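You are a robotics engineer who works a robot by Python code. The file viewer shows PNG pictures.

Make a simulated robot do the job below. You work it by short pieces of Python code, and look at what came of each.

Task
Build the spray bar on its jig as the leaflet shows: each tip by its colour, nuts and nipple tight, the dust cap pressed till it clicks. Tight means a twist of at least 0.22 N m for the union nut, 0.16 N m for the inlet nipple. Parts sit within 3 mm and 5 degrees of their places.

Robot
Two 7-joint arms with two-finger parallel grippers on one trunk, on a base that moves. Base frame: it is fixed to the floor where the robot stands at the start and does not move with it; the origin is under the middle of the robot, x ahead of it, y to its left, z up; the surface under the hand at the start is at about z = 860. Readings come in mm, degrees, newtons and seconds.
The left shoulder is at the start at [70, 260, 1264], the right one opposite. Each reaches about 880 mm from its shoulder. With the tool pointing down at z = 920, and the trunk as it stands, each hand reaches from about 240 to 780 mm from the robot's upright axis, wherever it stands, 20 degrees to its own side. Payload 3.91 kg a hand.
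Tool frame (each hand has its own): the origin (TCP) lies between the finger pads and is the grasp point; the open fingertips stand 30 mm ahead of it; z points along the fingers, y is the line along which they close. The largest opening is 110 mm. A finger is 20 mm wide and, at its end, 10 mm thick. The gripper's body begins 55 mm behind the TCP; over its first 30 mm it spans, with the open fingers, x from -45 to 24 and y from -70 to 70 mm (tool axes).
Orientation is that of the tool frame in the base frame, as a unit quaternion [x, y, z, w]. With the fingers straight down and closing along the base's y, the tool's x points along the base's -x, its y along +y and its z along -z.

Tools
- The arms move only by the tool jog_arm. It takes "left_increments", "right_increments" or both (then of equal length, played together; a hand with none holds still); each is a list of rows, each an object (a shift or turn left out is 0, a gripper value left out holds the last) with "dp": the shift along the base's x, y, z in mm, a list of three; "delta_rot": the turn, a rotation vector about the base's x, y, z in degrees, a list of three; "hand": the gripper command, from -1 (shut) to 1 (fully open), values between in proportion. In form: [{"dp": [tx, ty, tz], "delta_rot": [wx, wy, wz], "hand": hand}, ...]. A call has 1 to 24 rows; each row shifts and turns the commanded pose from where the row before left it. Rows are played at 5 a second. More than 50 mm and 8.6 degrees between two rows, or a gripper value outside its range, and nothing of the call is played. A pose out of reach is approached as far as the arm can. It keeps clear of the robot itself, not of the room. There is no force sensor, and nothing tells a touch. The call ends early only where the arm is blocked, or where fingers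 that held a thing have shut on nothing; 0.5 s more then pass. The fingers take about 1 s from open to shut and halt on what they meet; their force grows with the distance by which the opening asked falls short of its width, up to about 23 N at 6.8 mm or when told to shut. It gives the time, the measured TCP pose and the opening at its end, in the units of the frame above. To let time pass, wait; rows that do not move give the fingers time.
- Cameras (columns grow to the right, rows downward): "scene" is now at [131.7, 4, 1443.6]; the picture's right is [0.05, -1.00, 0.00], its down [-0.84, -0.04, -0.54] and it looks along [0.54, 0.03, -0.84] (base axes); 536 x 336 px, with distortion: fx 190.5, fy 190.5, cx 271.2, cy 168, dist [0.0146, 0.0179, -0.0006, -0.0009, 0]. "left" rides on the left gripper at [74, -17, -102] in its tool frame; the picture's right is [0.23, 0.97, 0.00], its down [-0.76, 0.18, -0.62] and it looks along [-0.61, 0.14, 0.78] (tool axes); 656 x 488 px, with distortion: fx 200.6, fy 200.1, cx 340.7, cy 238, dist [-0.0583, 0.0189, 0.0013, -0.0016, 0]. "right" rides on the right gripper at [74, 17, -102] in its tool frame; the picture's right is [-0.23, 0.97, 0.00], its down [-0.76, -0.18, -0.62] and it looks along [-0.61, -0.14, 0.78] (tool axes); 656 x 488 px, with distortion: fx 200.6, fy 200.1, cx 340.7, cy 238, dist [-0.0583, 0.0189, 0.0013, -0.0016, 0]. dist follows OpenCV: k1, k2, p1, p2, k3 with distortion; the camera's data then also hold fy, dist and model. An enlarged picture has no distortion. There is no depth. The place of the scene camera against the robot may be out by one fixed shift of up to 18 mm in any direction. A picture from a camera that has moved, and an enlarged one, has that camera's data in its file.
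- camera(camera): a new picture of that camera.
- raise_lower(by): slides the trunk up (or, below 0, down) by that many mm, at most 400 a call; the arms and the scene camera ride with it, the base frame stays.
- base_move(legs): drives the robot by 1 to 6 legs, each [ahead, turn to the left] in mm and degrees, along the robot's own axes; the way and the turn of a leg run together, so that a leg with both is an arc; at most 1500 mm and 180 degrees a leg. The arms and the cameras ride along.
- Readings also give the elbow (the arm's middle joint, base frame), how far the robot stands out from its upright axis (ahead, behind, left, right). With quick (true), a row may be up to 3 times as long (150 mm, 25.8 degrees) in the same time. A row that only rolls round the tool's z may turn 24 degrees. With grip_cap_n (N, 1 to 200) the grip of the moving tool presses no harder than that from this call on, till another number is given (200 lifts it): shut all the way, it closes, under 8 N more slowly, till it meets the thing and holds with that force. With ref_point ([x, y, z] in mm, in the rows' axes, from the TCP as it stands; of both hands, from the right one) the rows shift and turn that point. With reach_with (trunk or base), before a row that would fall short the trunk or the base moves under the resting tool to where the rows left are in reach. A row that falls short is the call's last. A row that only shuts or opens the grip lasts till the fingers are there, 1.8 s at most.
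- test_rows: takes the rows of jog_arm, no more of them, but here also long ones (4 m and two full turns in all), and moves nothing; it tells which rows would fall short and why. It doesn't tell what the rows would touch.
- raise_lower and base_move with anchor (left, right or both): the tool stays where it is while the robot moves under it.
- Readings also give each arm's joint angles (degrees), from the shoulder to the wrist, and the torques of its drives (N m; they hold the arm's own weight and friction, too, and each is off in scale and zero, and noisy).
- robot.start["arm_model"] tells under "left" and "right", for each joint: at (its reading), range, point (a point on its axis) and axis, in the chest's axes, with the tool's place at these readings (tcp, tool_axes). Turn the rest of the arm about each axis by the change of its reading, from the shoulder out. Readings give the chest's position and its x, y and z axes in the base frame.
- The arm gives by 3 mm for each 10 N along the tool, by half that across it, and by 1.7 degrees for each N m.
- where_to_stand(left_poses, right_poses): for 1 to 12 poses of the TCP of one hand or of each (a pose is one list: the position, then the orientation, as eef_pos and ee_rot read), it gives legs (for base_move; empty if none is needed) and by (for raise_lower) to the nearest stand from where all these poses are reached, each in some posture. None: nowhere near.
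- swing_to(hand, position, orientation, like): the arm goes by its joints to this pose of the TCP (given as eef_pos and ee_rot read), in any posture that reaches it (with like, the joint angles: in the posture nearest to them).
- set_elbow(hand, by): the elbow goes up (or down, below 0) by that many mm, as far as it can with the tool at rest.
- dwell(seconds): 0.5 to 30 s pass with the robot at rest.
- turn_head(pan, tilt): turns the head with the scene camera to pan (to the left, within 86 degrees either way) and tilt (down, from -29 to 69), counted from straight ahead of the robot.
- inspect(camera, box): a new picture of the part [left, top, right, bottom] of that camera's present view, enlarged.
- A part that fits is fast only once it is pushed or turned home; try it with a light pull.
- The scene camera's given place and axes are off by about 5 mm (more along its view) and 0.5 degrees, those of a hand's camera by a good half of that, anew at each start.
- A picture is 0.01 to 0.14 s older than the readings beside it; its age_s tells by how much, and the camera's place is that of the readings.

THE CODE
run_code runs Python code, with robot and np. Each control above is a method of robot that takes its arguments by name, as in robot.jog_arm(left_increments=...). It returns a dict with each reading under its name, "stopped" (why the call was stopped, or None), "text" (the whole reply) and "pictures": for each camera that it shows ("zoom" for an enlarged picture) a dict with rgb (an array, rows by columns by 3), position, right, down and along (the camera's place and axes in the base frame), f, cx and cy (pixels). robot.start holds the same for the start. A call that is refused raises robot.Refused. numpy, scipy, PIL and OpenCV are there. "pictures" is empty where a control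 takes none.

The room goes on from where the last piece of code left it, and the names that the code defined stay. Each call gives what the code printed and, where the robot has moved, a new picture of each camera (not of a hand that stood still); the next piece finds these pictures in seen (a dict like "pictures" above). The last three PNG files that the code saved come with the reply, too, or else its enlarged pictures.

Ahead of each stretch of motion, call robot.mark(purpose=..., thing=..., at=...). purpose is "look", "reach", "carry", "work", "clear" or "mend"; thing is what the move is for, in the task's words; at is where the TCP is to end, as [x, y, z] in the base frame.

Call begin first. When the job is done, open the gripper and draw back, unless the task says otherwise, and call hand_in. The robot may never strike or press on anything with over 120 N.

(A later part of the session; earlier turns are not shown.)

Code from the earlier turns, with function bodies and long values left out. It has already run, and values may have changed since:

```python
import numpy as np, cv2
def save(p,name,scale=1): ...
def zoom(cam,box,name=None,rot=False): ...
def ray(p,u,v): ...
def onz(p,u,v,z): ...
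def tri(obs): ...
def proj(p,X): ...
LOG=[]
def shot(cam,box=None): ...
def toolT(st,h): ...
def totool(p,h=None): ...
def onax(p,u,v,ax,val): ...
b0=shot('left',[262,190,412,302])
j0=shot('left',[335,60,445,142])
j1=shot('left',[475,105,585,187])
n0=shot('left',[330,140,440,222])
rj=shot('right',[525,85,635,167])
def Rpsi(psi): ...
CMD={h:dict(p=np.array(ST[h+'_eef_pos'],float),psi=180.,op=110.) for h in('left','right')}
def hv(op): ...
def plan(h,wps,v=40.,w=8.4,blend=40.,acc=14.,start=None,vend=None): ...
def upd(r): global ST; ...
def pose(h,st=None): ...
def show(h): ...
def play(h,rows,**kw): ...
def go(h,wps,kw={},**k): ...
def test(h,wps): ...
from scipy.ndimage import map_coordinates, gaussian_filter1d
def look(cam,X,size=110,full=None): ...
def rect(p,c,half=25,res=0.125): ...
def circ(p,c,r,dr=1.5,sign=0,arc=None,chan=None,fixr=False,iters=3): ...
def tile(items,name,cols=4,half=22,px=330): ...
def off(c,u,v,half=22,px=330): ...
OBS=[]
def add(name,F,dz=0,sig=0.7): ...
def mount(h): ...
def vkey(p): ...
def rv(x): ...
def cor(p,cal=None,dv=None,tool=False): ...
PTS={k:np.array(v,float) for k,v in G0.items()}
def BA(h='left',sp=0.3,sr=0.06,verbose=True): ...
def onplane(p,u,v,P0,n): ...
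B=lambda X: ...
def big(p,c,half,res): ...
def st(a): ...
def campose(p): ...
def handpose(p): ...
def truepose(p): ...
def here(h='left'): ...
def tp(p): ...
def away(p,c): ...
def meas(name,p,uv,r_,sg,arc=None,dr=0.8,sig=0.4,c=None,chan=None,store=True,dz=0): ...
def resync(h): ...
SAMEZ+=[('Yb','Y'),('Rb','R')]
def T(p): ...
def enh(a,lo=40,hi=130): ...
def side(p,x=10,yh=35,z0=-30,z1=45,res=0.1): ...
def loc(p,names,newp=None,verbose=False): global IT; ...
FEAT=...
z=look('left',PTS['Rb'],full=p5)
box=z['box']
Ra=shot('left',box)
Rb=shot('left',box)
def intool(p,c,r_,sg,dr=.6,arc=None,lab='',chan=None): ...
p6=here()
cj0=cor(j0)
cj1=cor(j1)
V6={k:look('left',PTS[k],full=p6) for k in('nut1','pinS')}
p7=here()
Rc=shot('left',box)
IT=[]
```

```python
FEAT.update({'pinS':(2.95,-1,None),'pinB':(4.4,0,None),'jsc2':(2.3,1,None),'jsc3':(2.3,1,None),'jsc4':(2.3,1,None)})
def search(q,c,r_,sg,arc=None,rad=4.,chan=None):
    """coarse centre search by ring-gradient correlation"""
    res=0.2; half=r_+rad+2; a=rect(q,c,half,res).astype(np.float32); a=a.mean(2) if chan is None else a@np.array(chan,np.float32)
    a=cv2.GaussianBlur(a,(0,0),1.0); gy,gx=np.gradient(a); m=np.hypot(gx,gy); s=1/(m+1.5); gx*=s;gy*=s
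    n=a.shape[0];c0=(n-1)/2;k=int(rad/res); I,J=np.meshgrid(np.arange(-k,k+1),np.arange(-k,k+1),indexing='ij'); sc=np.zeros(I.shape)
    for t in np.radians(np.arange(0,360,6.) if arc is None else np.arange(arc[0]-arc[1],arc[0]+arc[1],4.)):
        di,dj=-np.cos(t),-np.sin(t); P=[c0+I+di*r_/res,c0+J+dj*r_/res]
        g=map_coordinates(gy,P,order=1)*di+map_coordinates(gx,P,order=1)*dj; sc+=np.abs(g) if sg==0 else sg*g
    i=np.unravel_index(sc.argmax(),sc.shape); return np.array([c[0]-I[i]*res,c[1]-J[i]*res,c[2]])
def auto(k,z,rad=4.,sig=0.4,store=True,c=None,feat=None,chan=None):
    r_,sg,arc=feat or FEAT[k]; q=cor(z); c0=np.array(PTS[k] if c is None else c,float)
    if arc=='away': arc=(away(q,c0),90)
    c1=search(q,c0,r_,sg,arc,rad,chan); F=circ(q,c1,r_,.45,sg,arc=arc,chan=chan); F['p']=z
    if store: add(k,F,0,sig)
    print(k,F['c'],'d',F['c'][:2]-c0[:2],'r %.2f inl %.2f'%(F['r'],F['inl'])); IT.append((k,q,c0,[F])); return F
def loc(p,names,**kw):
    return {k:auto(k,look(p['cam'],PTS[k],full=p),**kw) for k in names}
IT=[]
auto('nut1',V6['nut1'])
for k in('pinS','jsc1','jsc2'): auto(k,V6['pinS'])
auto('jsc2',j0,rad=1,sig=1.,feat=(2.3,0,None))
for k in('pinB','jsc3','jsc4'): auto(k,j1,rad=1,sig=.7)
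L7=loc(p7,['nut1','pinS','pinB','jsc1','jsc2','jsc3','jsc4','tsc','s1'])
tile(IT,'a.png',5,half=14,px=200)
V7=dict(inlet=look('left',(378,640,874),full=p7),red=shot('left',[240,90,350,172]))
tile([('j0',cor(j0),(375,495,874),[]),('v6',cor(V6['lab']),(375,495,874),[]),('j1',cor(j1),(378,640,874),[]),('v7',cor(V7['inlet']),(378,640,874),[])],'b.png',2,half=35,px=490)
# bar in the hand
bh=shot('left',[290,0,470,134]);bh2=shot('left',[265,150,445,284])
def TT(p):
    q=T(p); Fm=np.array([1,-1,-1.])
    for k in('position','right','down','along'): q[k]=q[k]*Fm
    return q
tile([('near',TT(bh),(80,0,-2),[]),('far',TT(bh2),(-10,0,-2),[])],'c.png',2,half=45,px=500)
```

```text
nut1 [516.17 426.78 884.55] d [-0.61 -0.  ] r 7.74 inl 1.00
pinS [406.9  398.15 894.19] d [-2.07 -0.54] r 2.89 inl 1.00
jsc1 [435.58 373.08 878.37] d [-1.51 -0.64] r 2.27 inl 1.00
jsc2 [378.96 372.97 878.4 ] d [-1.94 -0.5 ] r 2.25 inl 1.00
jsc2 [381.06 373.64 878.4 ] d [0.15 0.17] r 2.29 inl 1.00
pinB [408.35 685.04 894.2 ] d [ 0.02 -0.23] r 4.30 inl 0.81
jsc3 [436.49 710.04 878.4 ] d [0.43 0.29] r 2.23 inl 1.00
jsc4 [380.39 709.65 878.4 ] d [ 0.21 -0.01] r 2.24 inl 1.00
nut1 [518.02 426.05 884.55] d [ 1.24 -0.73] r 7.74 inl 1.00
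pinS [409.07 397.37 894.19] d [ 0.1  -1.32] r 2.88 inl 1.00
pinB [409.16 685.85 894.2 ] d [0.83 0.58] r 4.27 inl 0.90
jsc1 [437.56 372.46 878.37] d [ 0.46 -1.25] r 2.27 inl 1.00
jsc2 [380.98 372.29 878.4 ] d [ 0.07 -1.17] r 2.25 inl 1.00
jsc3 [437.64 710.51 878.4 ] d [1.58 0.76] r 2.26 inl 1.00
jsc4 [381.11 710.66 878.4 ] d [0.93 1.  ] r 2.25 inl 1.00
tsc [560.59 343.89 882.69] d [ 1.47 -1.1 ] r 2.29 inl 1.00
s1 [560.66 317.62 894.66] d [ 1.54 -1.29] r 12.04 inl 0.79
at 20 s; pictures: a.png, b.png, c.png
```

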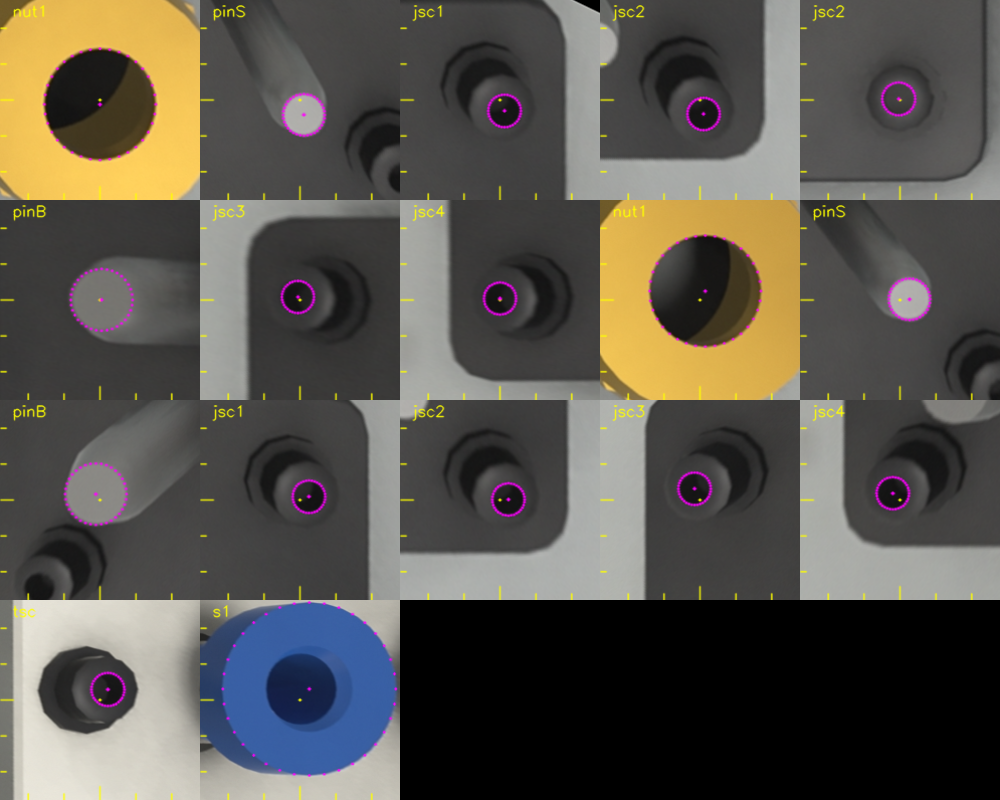

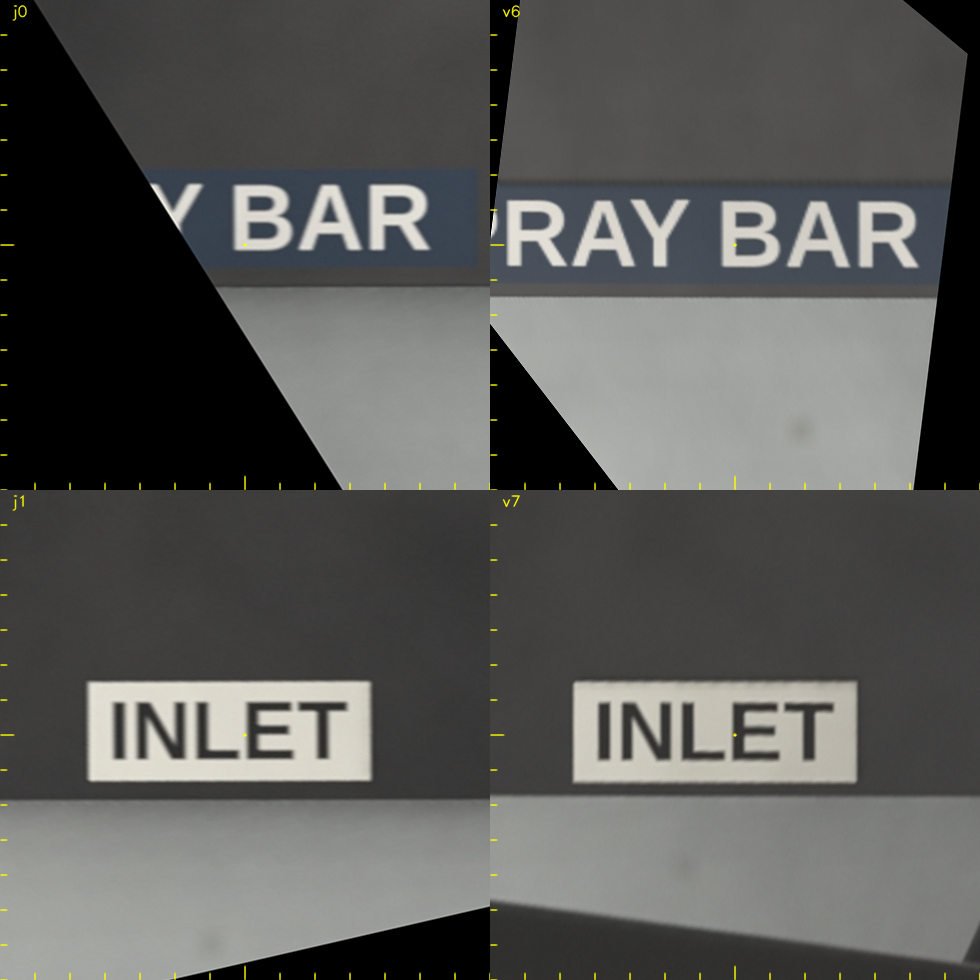

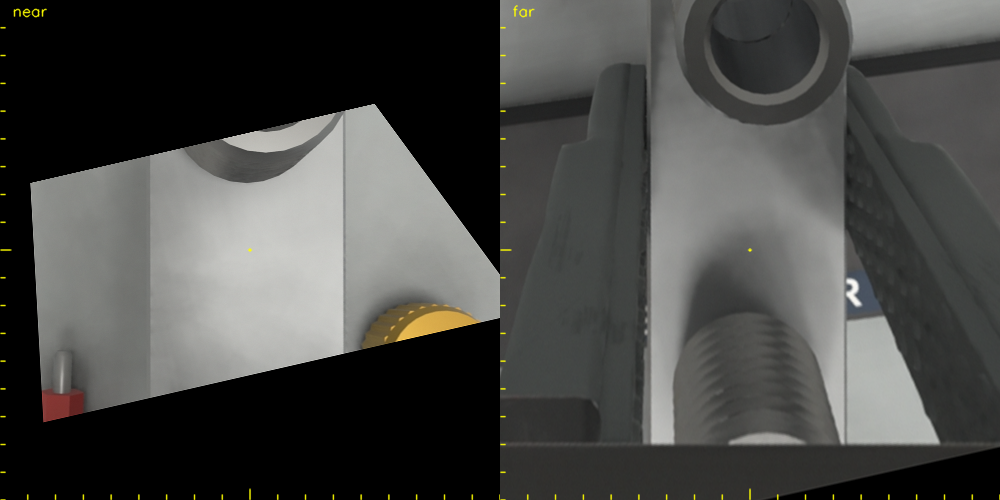

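```python
TPL={}
def gray(a): return a.astype(np.float32).mean(2)
def newpatch(k,z,c,half=7,sig=.4):
    q=cor(z); c=np.array(c,float); PTS[k]=c.copy(); uv=proj(q,c)[0]; TPL[k]=(z,uv,half); OBS.append(dict(name=k,p=z,uv=uv,dz=0,sig=sig,c=c))
def patch(k,z,rad=4,sig=.5,store=True):
    z0,uv,half=TPL[k]; c=PTS[k]; res=.1; q0=cor(z0); q=cor(z)
    t=gray(rect(q0,onz(q0,*uv,c[2]),half+1e-6,res)); a=gray(rect(q,c,half+rad+1e-6,res))
    m=cv2.matchTemplate(cv2.GaussianBlur(a,(0,0),1.5),cv2.GaussianBlur(t,(0,0),1.5),cv2.TM_CCOEFF_NORMED); i,j=np.unravel_index(m.argmax(),m.shape); n=(m.shape[0]-1)/2
    sub=lambda a,b,c:0.5*(a-c)/(a-2*b+c)
    di=i-n+sub(m[i-1,j],m[i,j],m[i+1,j]);dj=j-n+sub(m[i,j-1],m[i,j],m[i,j+1])
    c1=c-np.array([di,dj,0])*res; F=dict(c=c1,r=half,uv=proj(q,c1)[0],p=z)
    if store and m.max()>.8: add(k,F,0,sig)
    print(k,c1,'d',(c1-c)[:2],'ncc %.3f'%m.max()); IT.append((k,q,c.copy(),[F])); return F
newpatch('labR',j0,(379,474,875));newpatch('labB',j0,(379,492,875));newpatch('inl',j1,(378.5,632,875),half=8);newpatch('labR2',V6['lab'],(377,519,875))
IT=[];patch('labR',V6['lab']);patch('labB',V6['lab']);patch('inl',V7['inlet'])
SAMEZ+=[('labR','labB'),('labR2','labB'),('jsc1','jsc2'),('jsc1','jsc3'),('jsc3','jsc4'),('pinS','pinB')]
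BA(sp=.6,sr=.07); tp(p7)
print(np.linalg.norm(PTS['pinB']-PTS['pinS']))
def edge(q,P0,P1,w=1.2,sign=0,n=40):
    P0=np.array(P0,float);P1=np.array(P1,float);d=P1-P0;d/=np.linalg.norm(d);m=np.array([-d[1],d[0],0]);ss=np.arange(-w,w,.03);im=gray(q['rgb']);out=[]
    for t in np.linspace(0,1,n):
        X=P0+(P1-P0)*t+ss[:,None]*m;uv=proj(q,X);v=map_coordinates(im,[uv[:,1],uv[:,0]],order=1,cval=np.nan)
        if np.isnan(v).any(): continue
        g=gaussian_filter1d(v,4,order=1,mode='nearest');g=np.abs(g) if sign==0 else sign*g; out.append(X[g.argmax()])
    return np.array(out)
for q,xs in[(TT(bh),(62,75,90)),(TT(bh2),(-38,-25,-10,5))]:
    for x in xs:
        print(x,[round(float(np.median(edge(q,(x-4,y,-2.1),(x+4,y,-2.1),sign=s)[:,1])),2) for y,s in[(17.9,1),(17.9,-1),(-17.2,1),(-17.2,-1)]])
```

```text
labR [377.71 474.71 875.  ] d [-1.29  0.71] ncc 0.996
labB [377.81 492.81 875.  ] d [-1.19  0.81] ncc 0.996
inl [379.23 632.75 875.  ] d [0.73 0.75] ncc 0.989
cal [-2.05  0.67  2.85 -0.12  0.19  0.23] sd [0.37 0.23 1.12 0.04 0.05 0.1 ] cost 11.3 fing [ 9.8  29.6  56.27 33.6 ]
  view [ 392.5  335.5 1238. ] [ 0.42  0.04  1.05  0.03 -0.02 -0.01]
  view [ 641.3  460.3 1124. ] [-0.58  0.32 -0.57  0.05 -0.   -0.01]
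  view [ 638.3  458.9 1003.6] [-0.04 -0.15  0.14 -0.02  0.02  0.  ]
  view [ 621.6  466.5 1076.5] [ 0.21  0.21  0.87 -0.01  0.02 -0.04]
  view [ 599.9  504.  1062.8] [ 0.2  -0.35 -0.88 -0.   -0.05  0.  ]
  view [ 555.7  512.5 1065. ] [-0.24 -0.07 -0.43  0.03  0.    0.03]
   G [672.58 356.31 911.64] [0.39 0.52 1.25] [0.57 0.84 0.76]
   R [660.76 425.01 911.63] [0.34 0.38 1.25] [0.44 0.14 0.09]
   Rb [669.27 427.75 911.63] [0.38 0.4  1.26] [0.]
   Y [648.88 494.05 911.62] [0.36 0.39 1.25] [0.45 0.03]
   Yb [657.46 496.82 911.62] [0.39 0.4  1.26] [0.]
   inl [379.55 631.94 874.34] [0.7  0.74 1.24] [0.27 0.27]
   jsc1 [437.51 373.7  877.95] [0.47 0.43 1.22] [0.14 0.16 0.28 0.2  0.4 ]
   jsc2 [381.56 373.7  877.96] [0.59 0.5  1.22] [0.2  0.28 0.08]
   jsc3 [437.59 709.2  877.95] [0.7  0.88 1.22] [0.35 0.15]
   jsc4 [381.61 709.22 877.96] [0.78 0.92 1.22] [0.22 0.17]
   labB [379.75 492.13 874.21] [0.6  0.51 1.22] [0.06 0.05]
   labR [379.7  474.17 874.21] [0.59 0.49 1.22] [0.25 0.14]
   labR2 [378.91 518.13 874.21] [0.64 0.53 1.23] [0.]
   nut1 [517.17 426.53 884.01] [0.33 0.35 1.21] [0.17 0.05 0.24 0.12 0.08 0.08]
   pinB [409.55 684.31 893.92] [0.7  0.83 1.2 ] [0.27 0.2 ]
   pinS [409.55 398.67 893.94] [0.51 0.44 1.2 ] [0.35 0.1  0.17 0.43]
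   port [683.68 292.2  893.35] [0.51 0.72 1.4 ] [0.22 0.11]
   s1 [559.36 318.72 893.88] [0.33 0.44 1.2 ] [0.06 0.4  0.34 0.46 0.1 ]
   s2 [559.34 276.74 893.9 ] [0.37 0.51 1.2 ] [0.33 0.63 0.28]
   tsc [559.36 344.76 881.95] [0.31 0.4  1.21] [0.21 0.36 0.43 0.32 0.14]
true [479.65 505.67 962.8 ] psi -7.74 tilt [-0.25  0.18] true-cmd [-0.35  0.67  0.8 ]
285.63579232828977
62 [18.24, 17.51, -16.81, -17.26]
75 [18.57, 17.51, -16.81, -17.29]
90 [18.68, 17.51, -16.81, -17.29]
-38 [18.23, 17.57, -16.72, -17.23]
-25 [16.97, 17.57, -16.72, -17.23]
-10 [16.97, 17.54, -16.81, -16.18]
5 [18.61, 17.57, -16.81, -17.88]
at 20 s; pictures: none, as the robot has not moved
```

```python
IT=[]
cb=cor(b0)
Fb=auto('hb',b0,c=onz(cb,80/1.5,276/1.5,873.4),feat=(6.5,1,None),store=False,rad=1);Fs=auto('hs',b0,c=onz(cb,891/1.5,309/1.5,873.4),feat=(4.4,1,None),store=False,rad=1)
a=PTS['port']-PTS['Y'];a[2]=0;a/=np.linalg.norm(a);nn=np.array([-a[1],a[0],0]);O_=PTS['R']*[1,1,0]
for k,X in[('hb',Fb['c']),('hs',Fs['c'])]+[(k,PTS[k]) for k in('port','G','R','Y')]: print(k,B(X))
intool(Rc,(34.4,0,15.3),9.3,0,lab='carried',dr=.8)
for q,xs in[(TT(bh),(62,90)),(TT(bh2),(-38,5))]:
    for x in xs:
        print(x,[round(float(np.median(edge(q,(x-4,y,-2.7),(x+4,y,-2.7),sign=s,w=.8)[:,1])),2) for y,s in[(17.1,-1),(-17.1,1)]])
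r=go('left',[(418,538,957,-80,None),(409.6,541.6,940,-90,None)],v=14,w=6.5,acc=4,blend=15)
p8=here()
Rc=shot('left',box); intool(Rc,(34.4,0,15.3),9.3,0,lab='carried',dr=.8)
for k in('labR','labB','labR2'): patch(k,look('left',PTS[k],full=p8))
print({k:proj(p8,PTS[k])[0] for k in('nut1','inl','pinS','jsc1')})
tile(IT,'a.png',4,half=14,px=240)
```

```text
hb [691.11 249.65 873.4 ] d [0.19 0.1 ] r 6.30 inl 0.82
hs [642.6  531.47 873.4 ] d [ 0.33 -0.09] r 4.27 inl 0.93
hb [177.97   0.11 873.4 ]
hs [-108.01    0.19  873.4 ]
port [134.77   0.02 893.35]
G [ 69.71  -0.03 911.64]
R [  0.     0.   911.63]
Y [-70.06   0.02 911.62]
carried [34.66  0.24 15.3 ] r 9.22 inl 0.93
62 [17.53, -17.0]
90 [17.53, -17.03]
-38 [17.56, -16.91]
5 [17.59, -17.0]
left t=23.5 pos [408.7 540.6 940.4] psi -90.00 tilt [-0.08 -0.08] open 36.1 | cmd [409.6 541.6 940. ] -90.00 
   q [110.1, 72.9, -129.6, 103.4, -69.0, 1.1, -151.3] tq [14.93, -4.93, 9.14, -1.88, 0.22, -0.29, -0.09] elbow [200.2, 614.3, 1292.8] chest [0.4, 1.7, 1264.7]
hand [409.31 541.07 940.49] psi -90.00 tilt [-0.09 -0.06] cam-cmd [ 0.32 -0.06  0.59] reading-cmd [-0.9 -1.   0.4]
carried [34.67  0.25 15.3 ] r 9.21 inl 0.89
Traceback (most recent call last):
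  File "code32", line 14, in <module>
    for k in('labR','labB','labR2'): patch(k,look('left',PTS[k],full=p8))
                                     ~~~~~^^^^^^^^^^^^^^^^^^^^^^^^^^^^^^^
  File "code31", line 11, in patch
    di=i-n+sub(m[i-1,j],m[i,j],m[i+1,j]);dj=j-n+sub(m[i,j-1],m[i,j],m[i,j+1])
                                                                    ~^^^^^^^
IndexError: index 81 is out of bounds for axis 1 with size 81
at 23 s; pictures: scene, left, 116_zoom.png, 117_zoom.png
```

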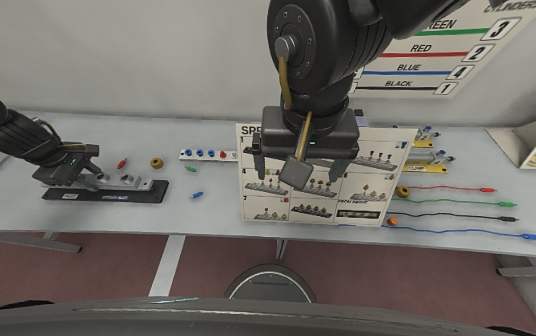

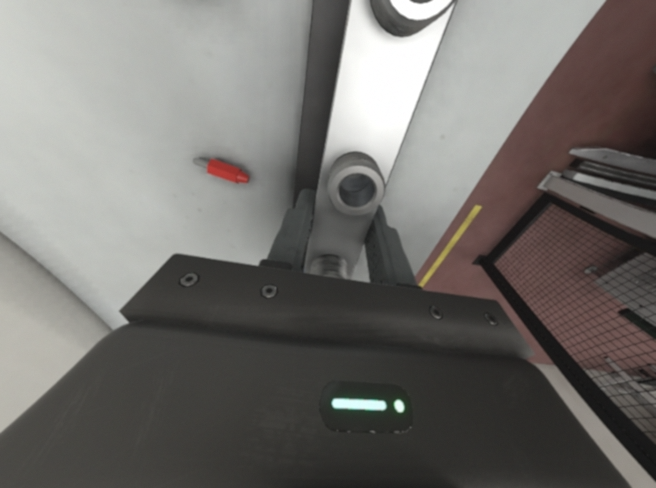

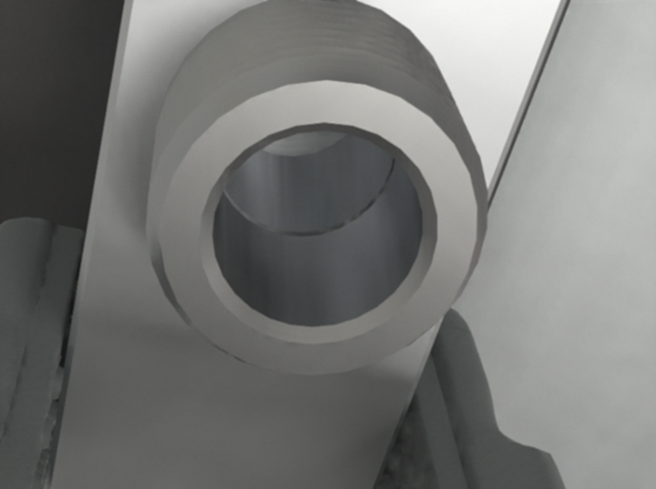

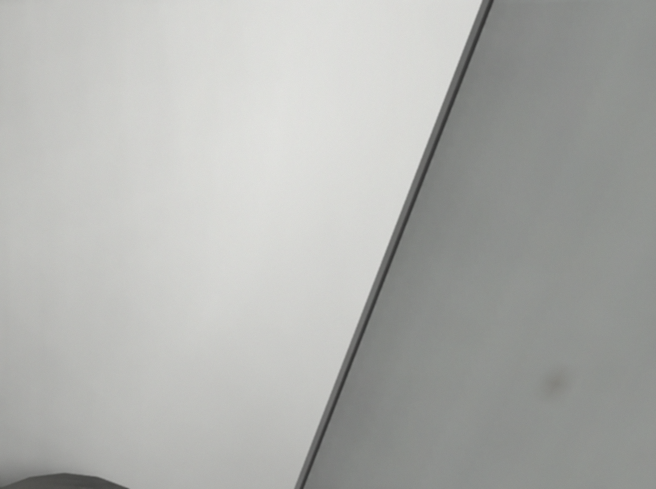

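```python
V8=dict(spot=look('left',(335,487,863.5),full=p8),red=look('left',(505,548,868),full=p8),e1=look('left',(449.5,450,873.5),full=p8),e2=look('left',(449.5,520,873.5),full=p8),spot2=look('left',(338,655,863.5),full=p8))
tile([('v6',cor(V6['lab']),(335,487,863.5),[]),('v8',cor(V8['spot']),(335,487,863.5),[]),('j0',cor(j0),(335,487,863.5),[]),('v7',cor(V7['red']),(510,548,872),[]),('v8',cor(V8['red']),(510,548,872),[]),('n0',cor(n0),(510,548,872),[]),('j1',cor(j1),(345,655,863.5),[]),('v7',cor(V7['inlet']),(345,655,863.5),[]),('v8',cor(V8['spot2']),(345,655,863.5),[])],'a.png',3,half=30)
for k,ys in(('e1',(440,460)),('e2',(505,535))):
    for y in ys: print(k,y,np.median(edge(cor(V8[k]),(449.5,y-5,873),(449.5,y+5,873),w=3,sign=-1)[:,0]))
for y in (390,430): print('j0',y,np.median(edge(cor(j0),(449.5,y-5,873),(449.5,y+5,873),w=3,sign=-1)[:,0]),np.median(edge(cor(j0),(369.5,y-5,873),(369.5,y+5,873),w=3,sign=1)[:,0]))
print(cor(p8)['position'])
rj2=shot('right',[525,85,635,167]); save(rj2,'b.png',1.5)
s2=shot('scene',[30,140,180,234]); save(s2,'c.png',1.8)
```

```text
e1 440 448.81
e1 460 448.84000000000003
e2 505 448.84000000000003
e2 535 448.84000000000003
j0 390 449.44 369.68
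j0 430 449.44 369.68
[ 425.89  469.22 1039.69]
at 23 s; pictures: a.png, b.png, c.png
```

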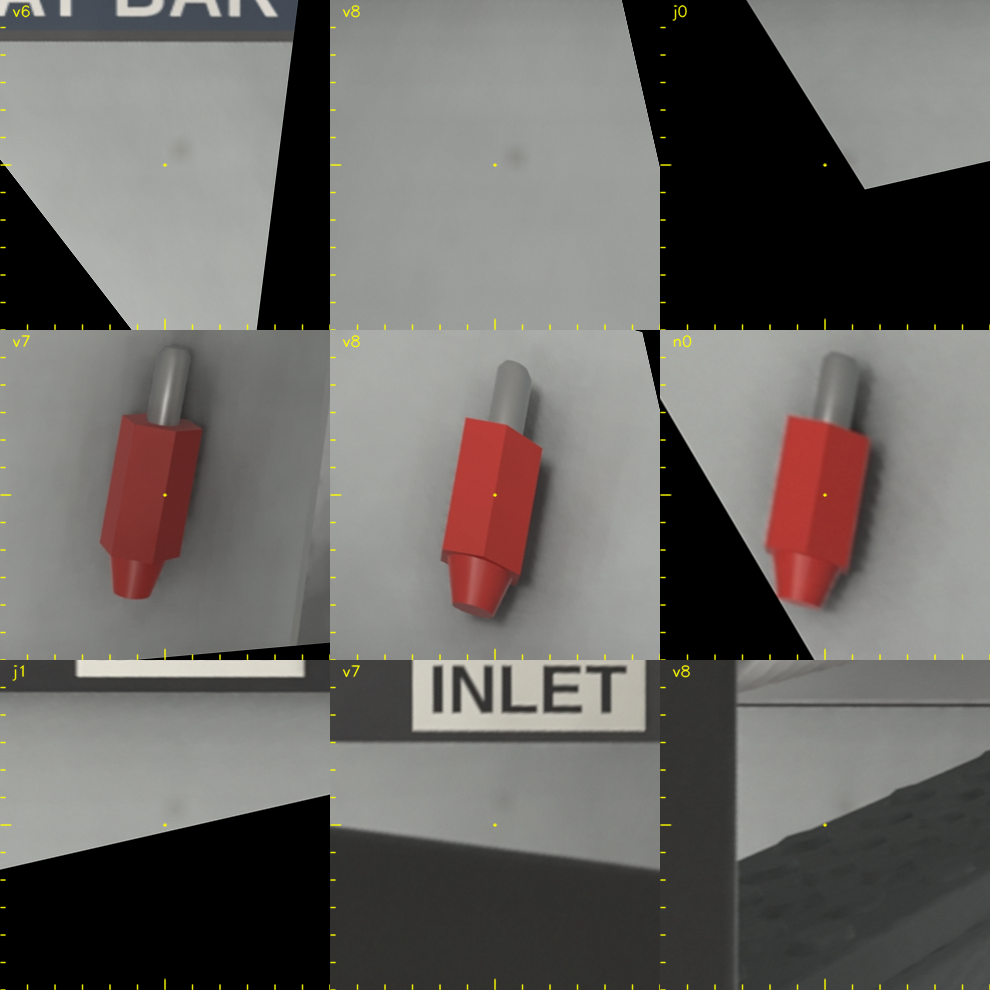

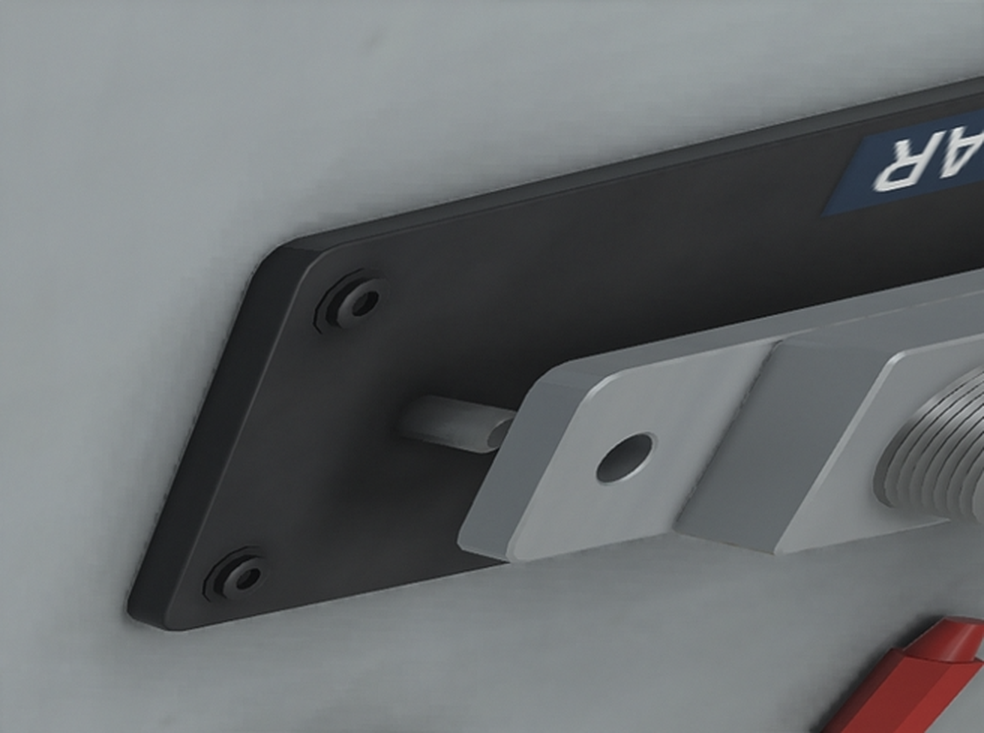

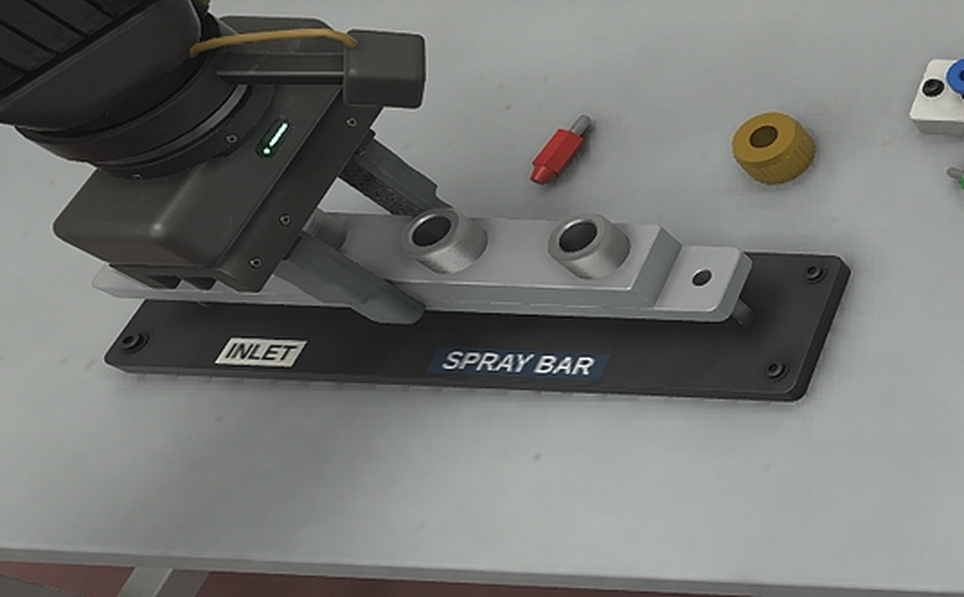

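```python
IT=[]
newpatch('sp1',V8['spot'],off((335,487,863.5),516,157,half=30),half=5,sig=1)
patch('sp1',V6['lab'],sig=1)
def click(k,z,c,uv,half,px=330,sig=1.5):
    X=off(c,*uv,half=half,px=px); PTS.setdefault(k,X.copy()); OBS.append(dict(name=k,p=z,uv=proj(cor(z),X)[0],dz=0,sig=sig,c=X))
for z,l in[(V7['red'],[(123,415),(202,429)]),(V8['red'],[(466,418),(542,447)]),(n0,[(788,415),(869,437)])]:
    for k,uv in zip(('rp1','rp2'),l): click(k,z,(510,548,872),uv,30)
BA(sp=.6,sr=.07,verbose=False); t,R=tp(p8); print([ (k,PTS[k]) for k in('sp1','rp1','rp2','pinS','pinB')])
print('edge',np.median(edge(cor(V8['e2']),(449.5,500,873),(449.5,530,873),w=3,sign=-1)[:,0]),np.median(edge(cor(j0),(449.5,390,873),(449.5,430,873),w=3,sign=-1)[:,0]))
F=intool(Rc,(34.4,0,15.3),9.3,0,lab='carried',dr=.8)
for s in(108,-178): print('hole',t+R@np.array([F['c'][0]+s,-F['c'][1],22.7]))
print('right cam: hole-pin',onz(rj2,626.5/1.5,458.5/1.5,t[2]-22.7)-onz(rj,503/1.5,432/1.5,893.9), rj2['position']-rj['position'])
```

```text
sp1 [337.65 483.95 863.5 ] d [1.28 0.86] ncc 0.975
cal [-2.19  0.67  3.06 -0.12  0.19  0.2 ] sd [0.31 0.22 1.08 0.04 0.05 0.09] cost 18.4 fing [ 9.78 29.57 56.16 33.54]
true [409.36 541.42 940.97] psi -89.94 tilt [-0.07 -0.05] true-cmd [-0.24 -0.18  0.97]
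[('sp1', array([335.43, 483.61, 861.56])), ('rp1', array([524.54, 554.83, 871.35])), ('rp2', array([521.19, 541.74, 867.88])), ('pinS', array([409.54, 398.45, 893.61])), ('pinB', array([409.45, 684.1 , 893.59]))]
edge 448.96000000000004 449.38
carried [34.62  0.29 15.3 ] r 9.19 inl 0.89
hole [409.76 398.78 918.39]
hole [409.47 684.78 918.14]
right cam: hole-pin [ 1.01  0.29 24.37] [ 1.4  1.9 -0.7]
at 23 s; pictures: none, as the robot has not moved
```

```python
r=go('left',[(409.2,541.3,927.8,None,None)],v=6,acc=3)
p9=here()
def shiftof(za,zb,c,half=8,rad=4,verbose=True):
    """where content at c in za appears in zb (both as now posed)"""
    res=.1;t=gray(rect(cor(za),c,half+1e-6,res)); a=gray(rect(cor(zb),c,half+rad+1e-6,res))
    m=cv2.matchTemplate(cv2.GaussianBlur(a,(0,0),2),cv2.GaussianBlur(t,(0,0),2),cv2.TM_CCOEFF_NORMED); i,j=np.unravel_index(m.argmax(),m.shape); n=(m.shape[0]-1)/2
    d=-np.array([i-n,j-n])*res
    if verbose: print('shift',d,'ncc %.3f'%m.max())
    return d
def chk(p):
    shiftof(V8['spot'],look('left',PTS['sp1'],full=p),np.array([336,483.5,863.]),5); shiftof(V8['red'],look('left',(510,548,871),full=p),np.array([512,548,871.]),16)
    for y in(450,520): print('edge',np.median(edge(cor(look('left',(449.5,y,873),full=p)),(449.5,y-10,873),(449.5,y+10,873),w=3,sign=-1)[:,0]))
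    intool(shot('left',box),(34.6,.3,15.3),9.2,0,lab='R',dr=.8)
chk(p9)
rj3=shot('right',[525,85,635,167]); save(rj3,'b.png',1.5)
```

```text
left t=24.7 pos [409.2 541.9 928.1] psi -90.00 tilt [-0.16  0.  ] open 36.1 | cmd [409.2 541.3 927.8] -90.00 
   q [104.4, 73.0, -125.0, 102.4, -68.5, -0.3, -152.0] tq [15.6, -2.83, 9.21, -1.63, 0.05, -0.21, -0.07] elbow [203.7, 616.5, 1282.5] chest [1.0, 2.1, 1265.0]
hand [409.36 541.67 928.44] psi -89.96 tilt [-0.16  0.02] cam-cmd [0.32 0.13 0.99] reading-cmd [0.  0.6 0.3]
shift [0.1 1. ] ncc 0.993
shift [0.5 0.8] ncc 0.993
edge 449.26000000000005
edge 449.26000000000005
R [34.62  0.28 15.3 ] r 9.19 inl 0.88
at 25 s; pictures: scene, left, b.png
```

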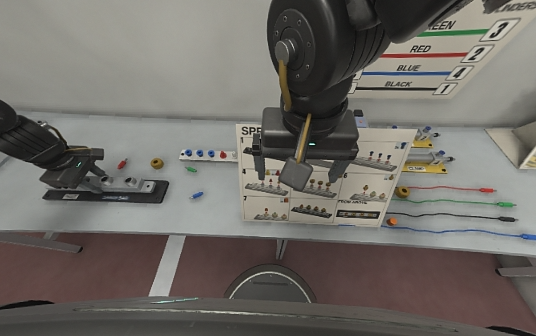

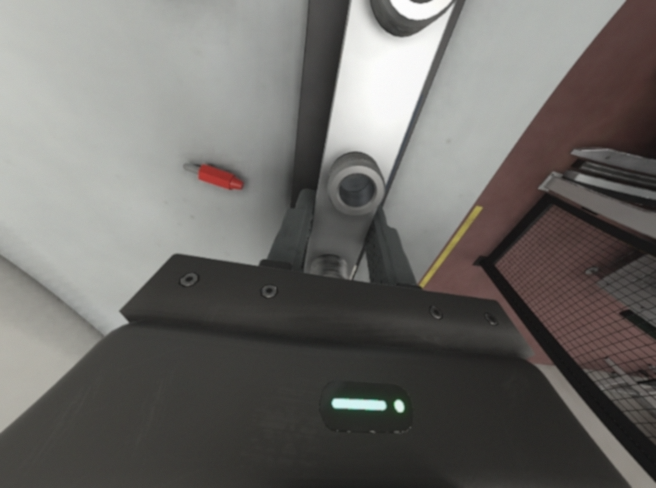

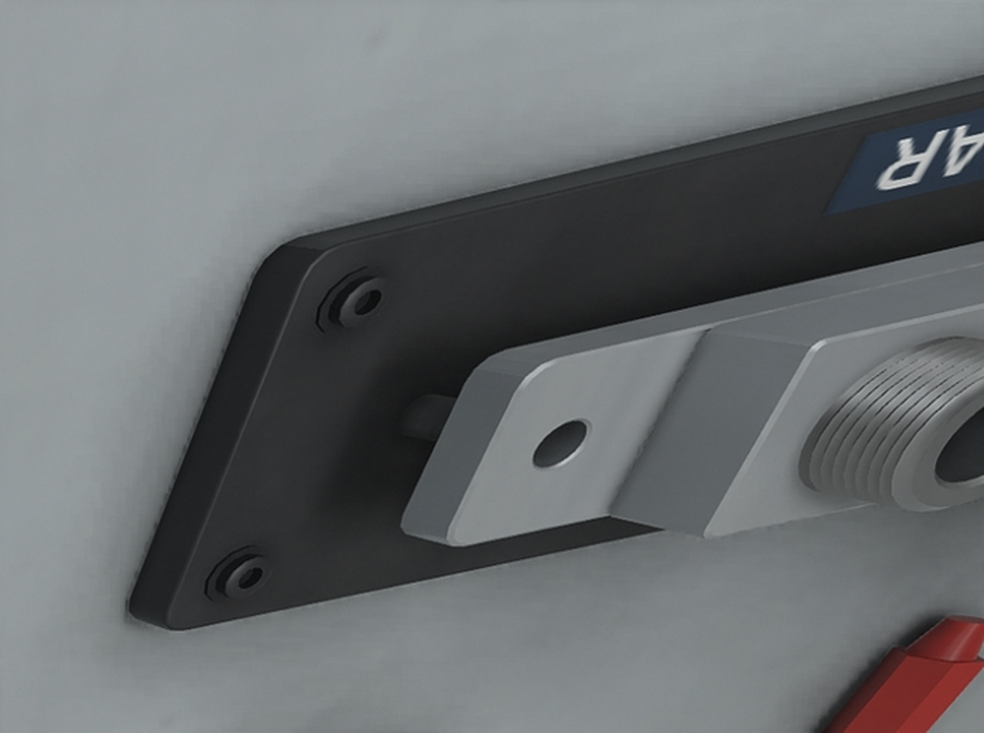

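```python
r=play('left',[{'dp':[-.1,0,-1.5]},{'dp':[-.1,0,-2]},{'dp':[0,0,-2]},{'dp':[0,0,-2]}]); show('left')
IT=[];F=intool(shot('left',box),(34.6,.3,15.3),9.2,0,lab='R',dr=.8)
if np.linalg.norm(F['c'][:2]-[34.62,.28])<.3 and pose('left')[0][2]<923:
    r=go('left',[(None,None,905.2,None,None)],v=4,acc=2)
    F=intool(shot('left',box),(34.6,.3,15.3),9.2,0,lab='R',dr=.8)
p10=here()
save(shot('right',[525,85,635,167]),'b.png',1.5); save(shot('scene',[30,140,180,234]),'c.png',1.8)
```

```text
left t=25.8 pos [411.  541.8 920.9] psi -90.00 tilt [-0.08 -0.08] open 36.1 | cmd [409.  541.3 920.3] -90.00 
   q [103.3, 72.8, -125.2, 101.8, -67.3, -0.5, -152.4] tq [15.34, -3.32, 9.13, -2.29, 0.29, -0.4, 0.01] elbow [207.8, 613.4, 1280.1] chest [0.9, 2.1, 1264.9]
R [34.66  0.29 15.3 ] r 9.19 inl 0.88
left t=27.2 pos [408.2 541.7 908.2] psi -90.00 tilt [0.08 0.08] open 36.1 | cmd [409.  541.3 905.2] -90.00 
   q [99.1, 72.9, -122.2, 100.9, -66.3, -1.8, -153.1] tq [13.43, -1.12, 7.61, -2.26, 0.05, -0.41, -0.1] elbow [207.4, 610.7, 1273.0] chest [0.6, 0.6, 1265.4]
R [34.67  0.28 15.3 ] r 9.19 inl 0.88
hand [408.84 541.75 909.04] psi -90.00 tilt [0.01 0.07] cam-cmd [0.48 0.49 4.69] reading-cmd [-0.8  0.4  3. ]
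at 27 s; pictures: scene, left, b.png, c.png
```

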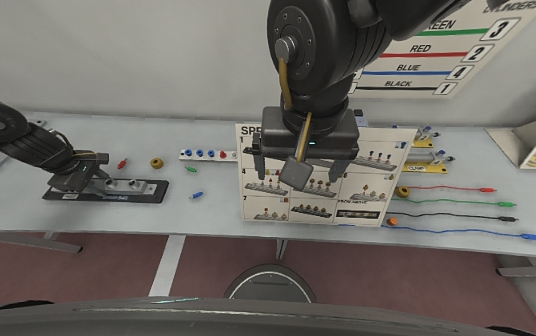

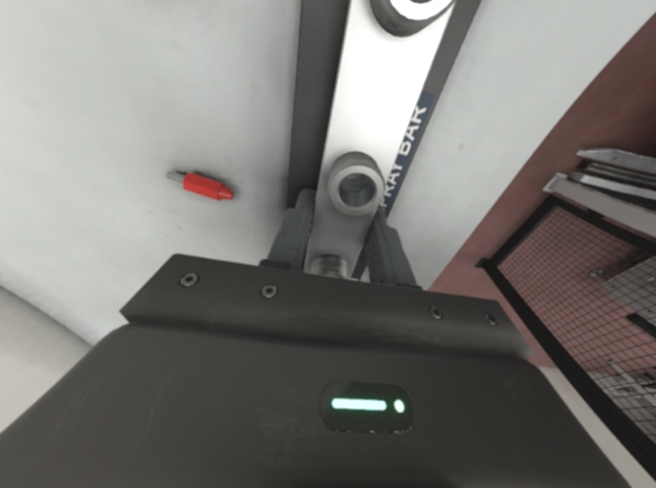

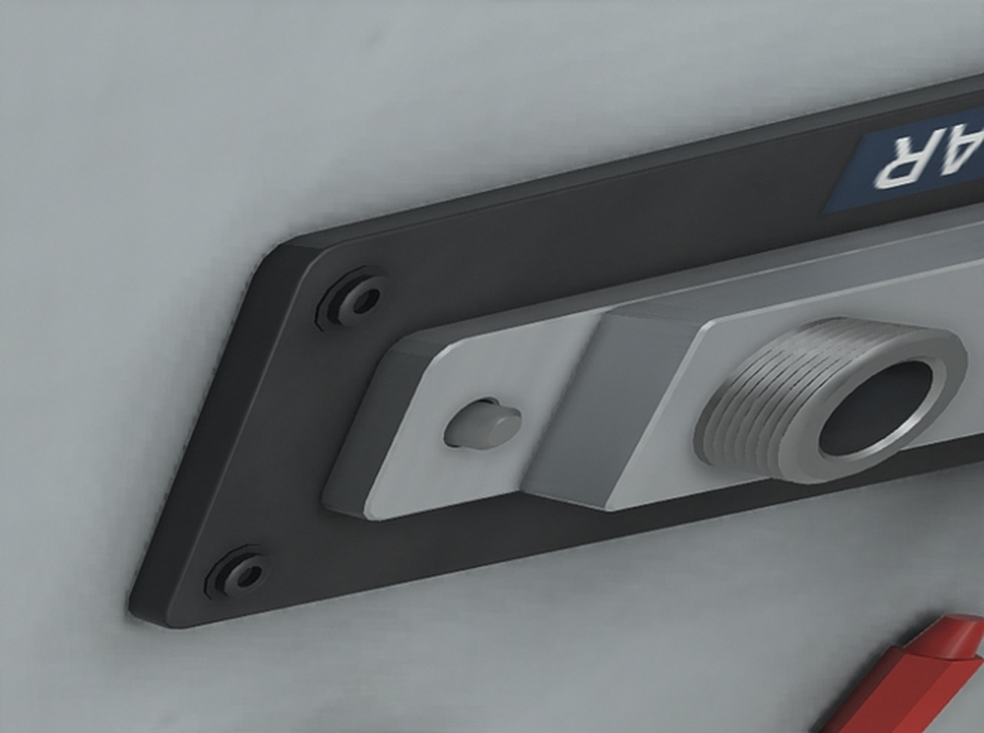

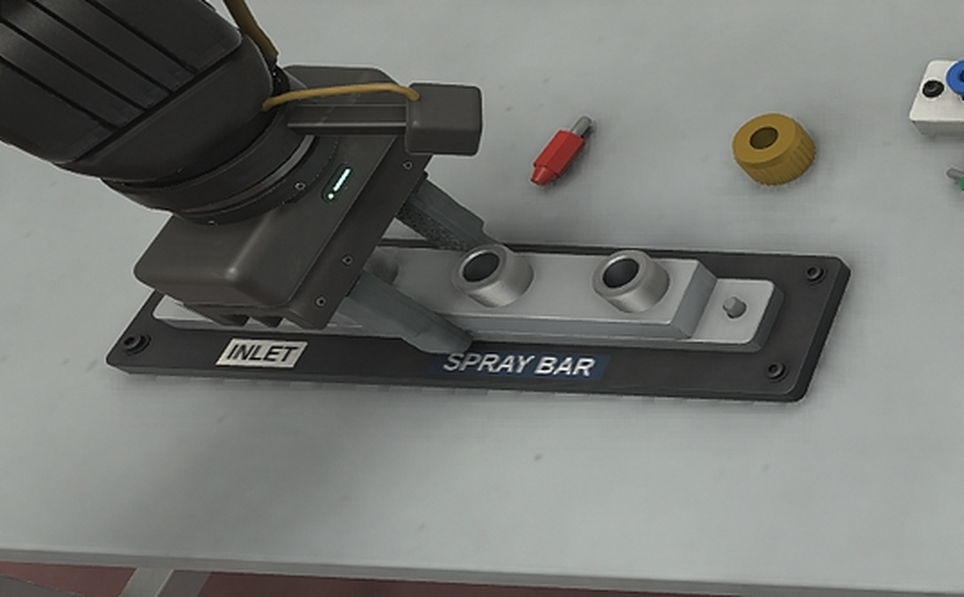

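```python
IT=[]
for k in('labR','labB'): patch(k,look('left',PTS[k],full=p10))
patch('sp1',look('left',PTS['sp1'],full=p10),sig=1)
zr=look('left',(510,548,871),full=p10)
BA(sp=.6,sr=.07,verbose=False); t,R=tp(p10)
print(t+R@np.array([34.67,-.28,-15.3]))
for y in(450,520): 
    print('edge',np.median(edge(cor(look('left',(449.5,y,873),full=p10)),(449.5,y-10,873),(449.5,y+10,873),w=3,sign=-1)[:,0]),np.median(edge(cor(look('left',(369.5,y,873),full=p10)),(369.5,y-10,873),(369.5,y+10,873),w=3,sign=1)[:,0]))
rj4=[p for p in LOG if p['cam']=='right'][-1]
pt=onz(rj4,504/1.5,429/1.5,893.6); print(pt,onax(rj4,472/1.5,423/1.5,1,pt[1]),onax(rj4,876/1.5,406/1.5,1,pt[1]+38))
print(onax(rj,418/1.5,418/1.5,1,onz(rj,503/1.5,432/1.5,893.6)[1]))
```

```text
labR [379.23 474.52 873.89] d [-0.42  0.57] ncc 0.363
labB [379.24 492.46 873.89] d [-0.46  0.53] ncc 0.400
sp1 [334.96 484.16 861.56] d [-0.47  0.55] ncc 0.988
cal [-2.1   0.67  2.93 -0.12  0.19  0.21] sd [0.29 0.22 1.07 0.04 0.05 0.09] cost 18.8 fing [ 9.79 29.59 56.23 33.58]
true [409.03 541.43 908.9 ] psi -89.99 tilt [0.01 0.07] true-cmd [0.03 0.13 3.7 ]
[409.31 506.74 924.16]
edge 449.26000000000005 369.59000000000003
edge 449.20000000000005 369.53000000000003
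[405.76 389.52 893.6 ] [405.81 389.52 886.65] [405.53 427.52 922.3 ]
[408.11 390.36 874.79]
at 27 s; pictures: 148_zoom.png, 149_zoom.png, 150_zoom.png
```

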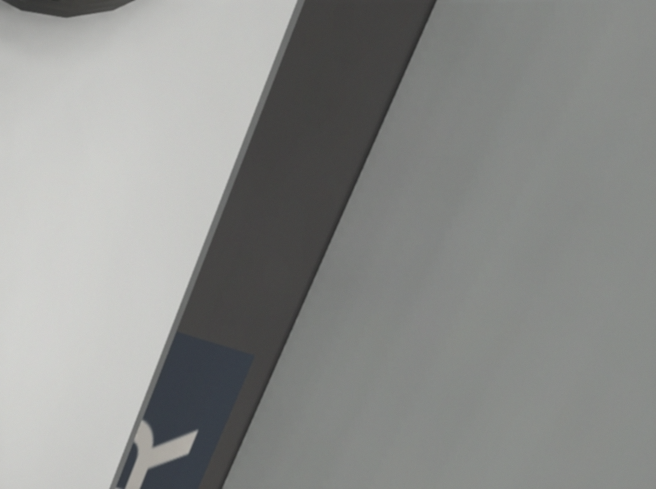

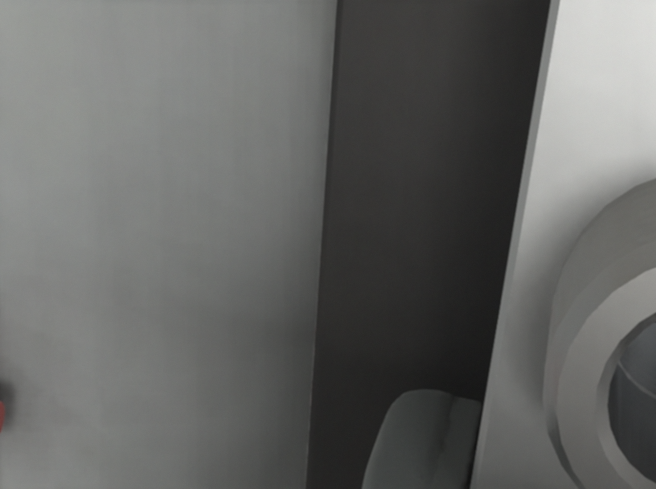

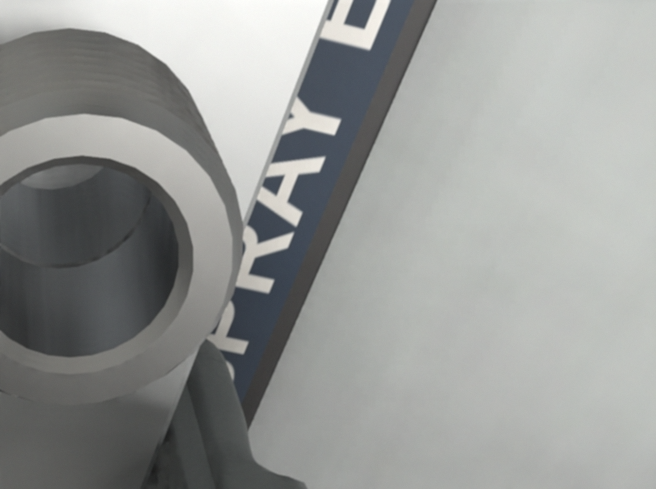

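```python
robot.mark(purpose='clear',thing='spray bar',at=[409,541,975])
r=play('left',[{'hand':hv(48)}]); show('left')
robot.mark(purpose='reach',thing='strainer',at=[559.3,318.6,917])
r=go('left',[(None,None,985,None,None),(559.3,318.6,985,None,None),(559.3,318.6,940,None,None)],blend=35)
p11=here()
PTS['s3']=np.array([559.3,234.6,893.6])
for k,y in(('JY',436.4),('JR',506.4),('JG',576.3)): PTS[k]=np.array([409.4,y,923.6]);FEAT[k]=(9.25,0,None)
IT=[]; L=loc(p11,['s1','s2','s3','tsc']); tile(IT,'a.png',4,half=16,px=250)
```

```text
left t=28.7 pos [409.3 540.8 905.7] psi -90.00 tilt [0.08 0.08] open 47.9 | cmd [409.  541.3 905.2] -90.00 
   q [98.6, 72.7, -122.3, 100.5, -65.8, -1.7, -153.3] tq [12.32, -1.41, 6.81, -1.87, 0.16, -0.25, -0.12] elbow [207.7, 614.1, 1271.4] chest [0.2, 0.4, 1265.3]
left t=31.7 pos [560.2 318.8 941.6] psi -90.00 tilt [0.08 0.08] open 47.9 | cmd [559.3 318.6 940. ] -90.00 
   q [97.9, 36.3, -117.0, 89.6, -67.7, 6.5, -127.0] tq [21.5, 0.84, 6.81, -2.29, 0.19, -0.35, -0.1] elbow [391.1, 462.2, 1292.9] chest [0.1, 0.2, 1261.8]
hand [559.63 319.58 942.  ] psi -90.01 tilt [0.05 0.08] cam-cmd [-0.24  1.76  2.41] reading-cmd [0.9 0.2 1.6]
s1 [559.84 318.18 893.64] d [ 0.5  -0.42] r 11.97 inl 0.84
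s2 [559.88 276.1  893.66] d [ 0.56 -0.51] r 11.98 inl 1.00
s3 [559.87 234.12 893.6 ] d [ 0.57 -0.48] r 12.00 inl 1.00
tsc [559.82 344.14 881.71] d [ 0.5 -0.5] r 2.28 inl 1.00
at 32 s; pictures: scene, left, a.png
```

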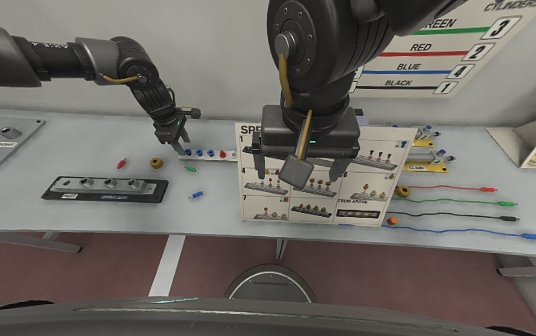

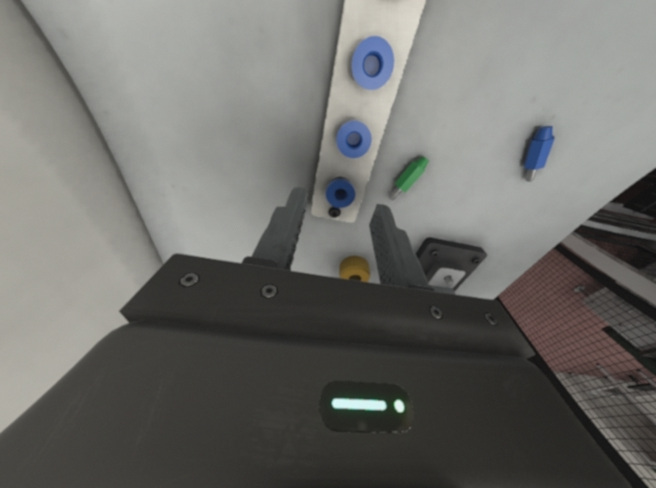

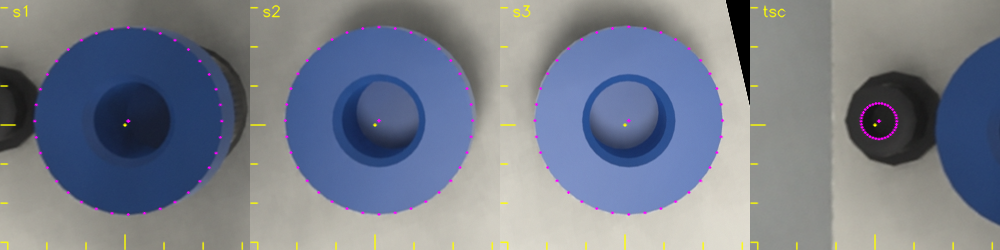

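```python
BA(sp=.6,sr=.07,verbose=False); t,R=tp(p11)
def moveby(h,d,dpsi=0,**k):
    c=CMD[h]; return go(h,[tuple(c['p']+d)+(c['psi']+dpsi,None)],**k)
moveby('left',PTS['s1']+[-.2,0,23.6]-t,v=10,acc=5)
p12=here(); IT=[]
z=look('left',PTS['s1'],full=p12); sbox=z['box']
F=auto('s2',look('left',PTS['s2'],full=p12))
Fs=intool(z,(0,0.2,-23.6),12,0,dr=1.5,arc='away',lab='s1')
tile(IT,'a.png',px=450); save(z,'b.png')
```

```text
cal [-2.15  0.69  3.01 -0.11  0.19  0.21] sd [0.27 0.21 1.06 0.04 0.05 0.09] cost 19.6 fing [ 9.79 29.58 56.19 33.56]
true [559.23 319.83 941.95] psi -90.03 tilt [0.04 0.09] true-cmd [-0.07  1.23  1.95]
left t=33.0 pos [557.7 318.8 915.6] psi -90.16 tilt [0.08 0.08] open 47.9 | cmd [559.29 317.25 915.14] -90.00 
   q [95.0, 35.6, -117.4, 88.0, -65.6, 4.9, -127.6] tq [22.24, 1.24, 6.85, -2.31, 0.18, -0.35, -0.09] elbow [391.9, 457.5, 1274.4] chest [0.1, 0.4, 1261.8]
hand [558.43 318.82 916.61] psi -90.10 tilt [0.01 0.08] cam-cmd [-0.13  1.59  2.47] reading-cmd [-1.59  1.55  0.46]
s2 [559.16 276.78 893.49] d [-0.26  0.36] r 11.97 inl 1.00
s1 [ -0.33   0.67 -23.6 ] r 11.99 inl 0.99
at 33 s; pictures: scene, left, a.png, b.png
```

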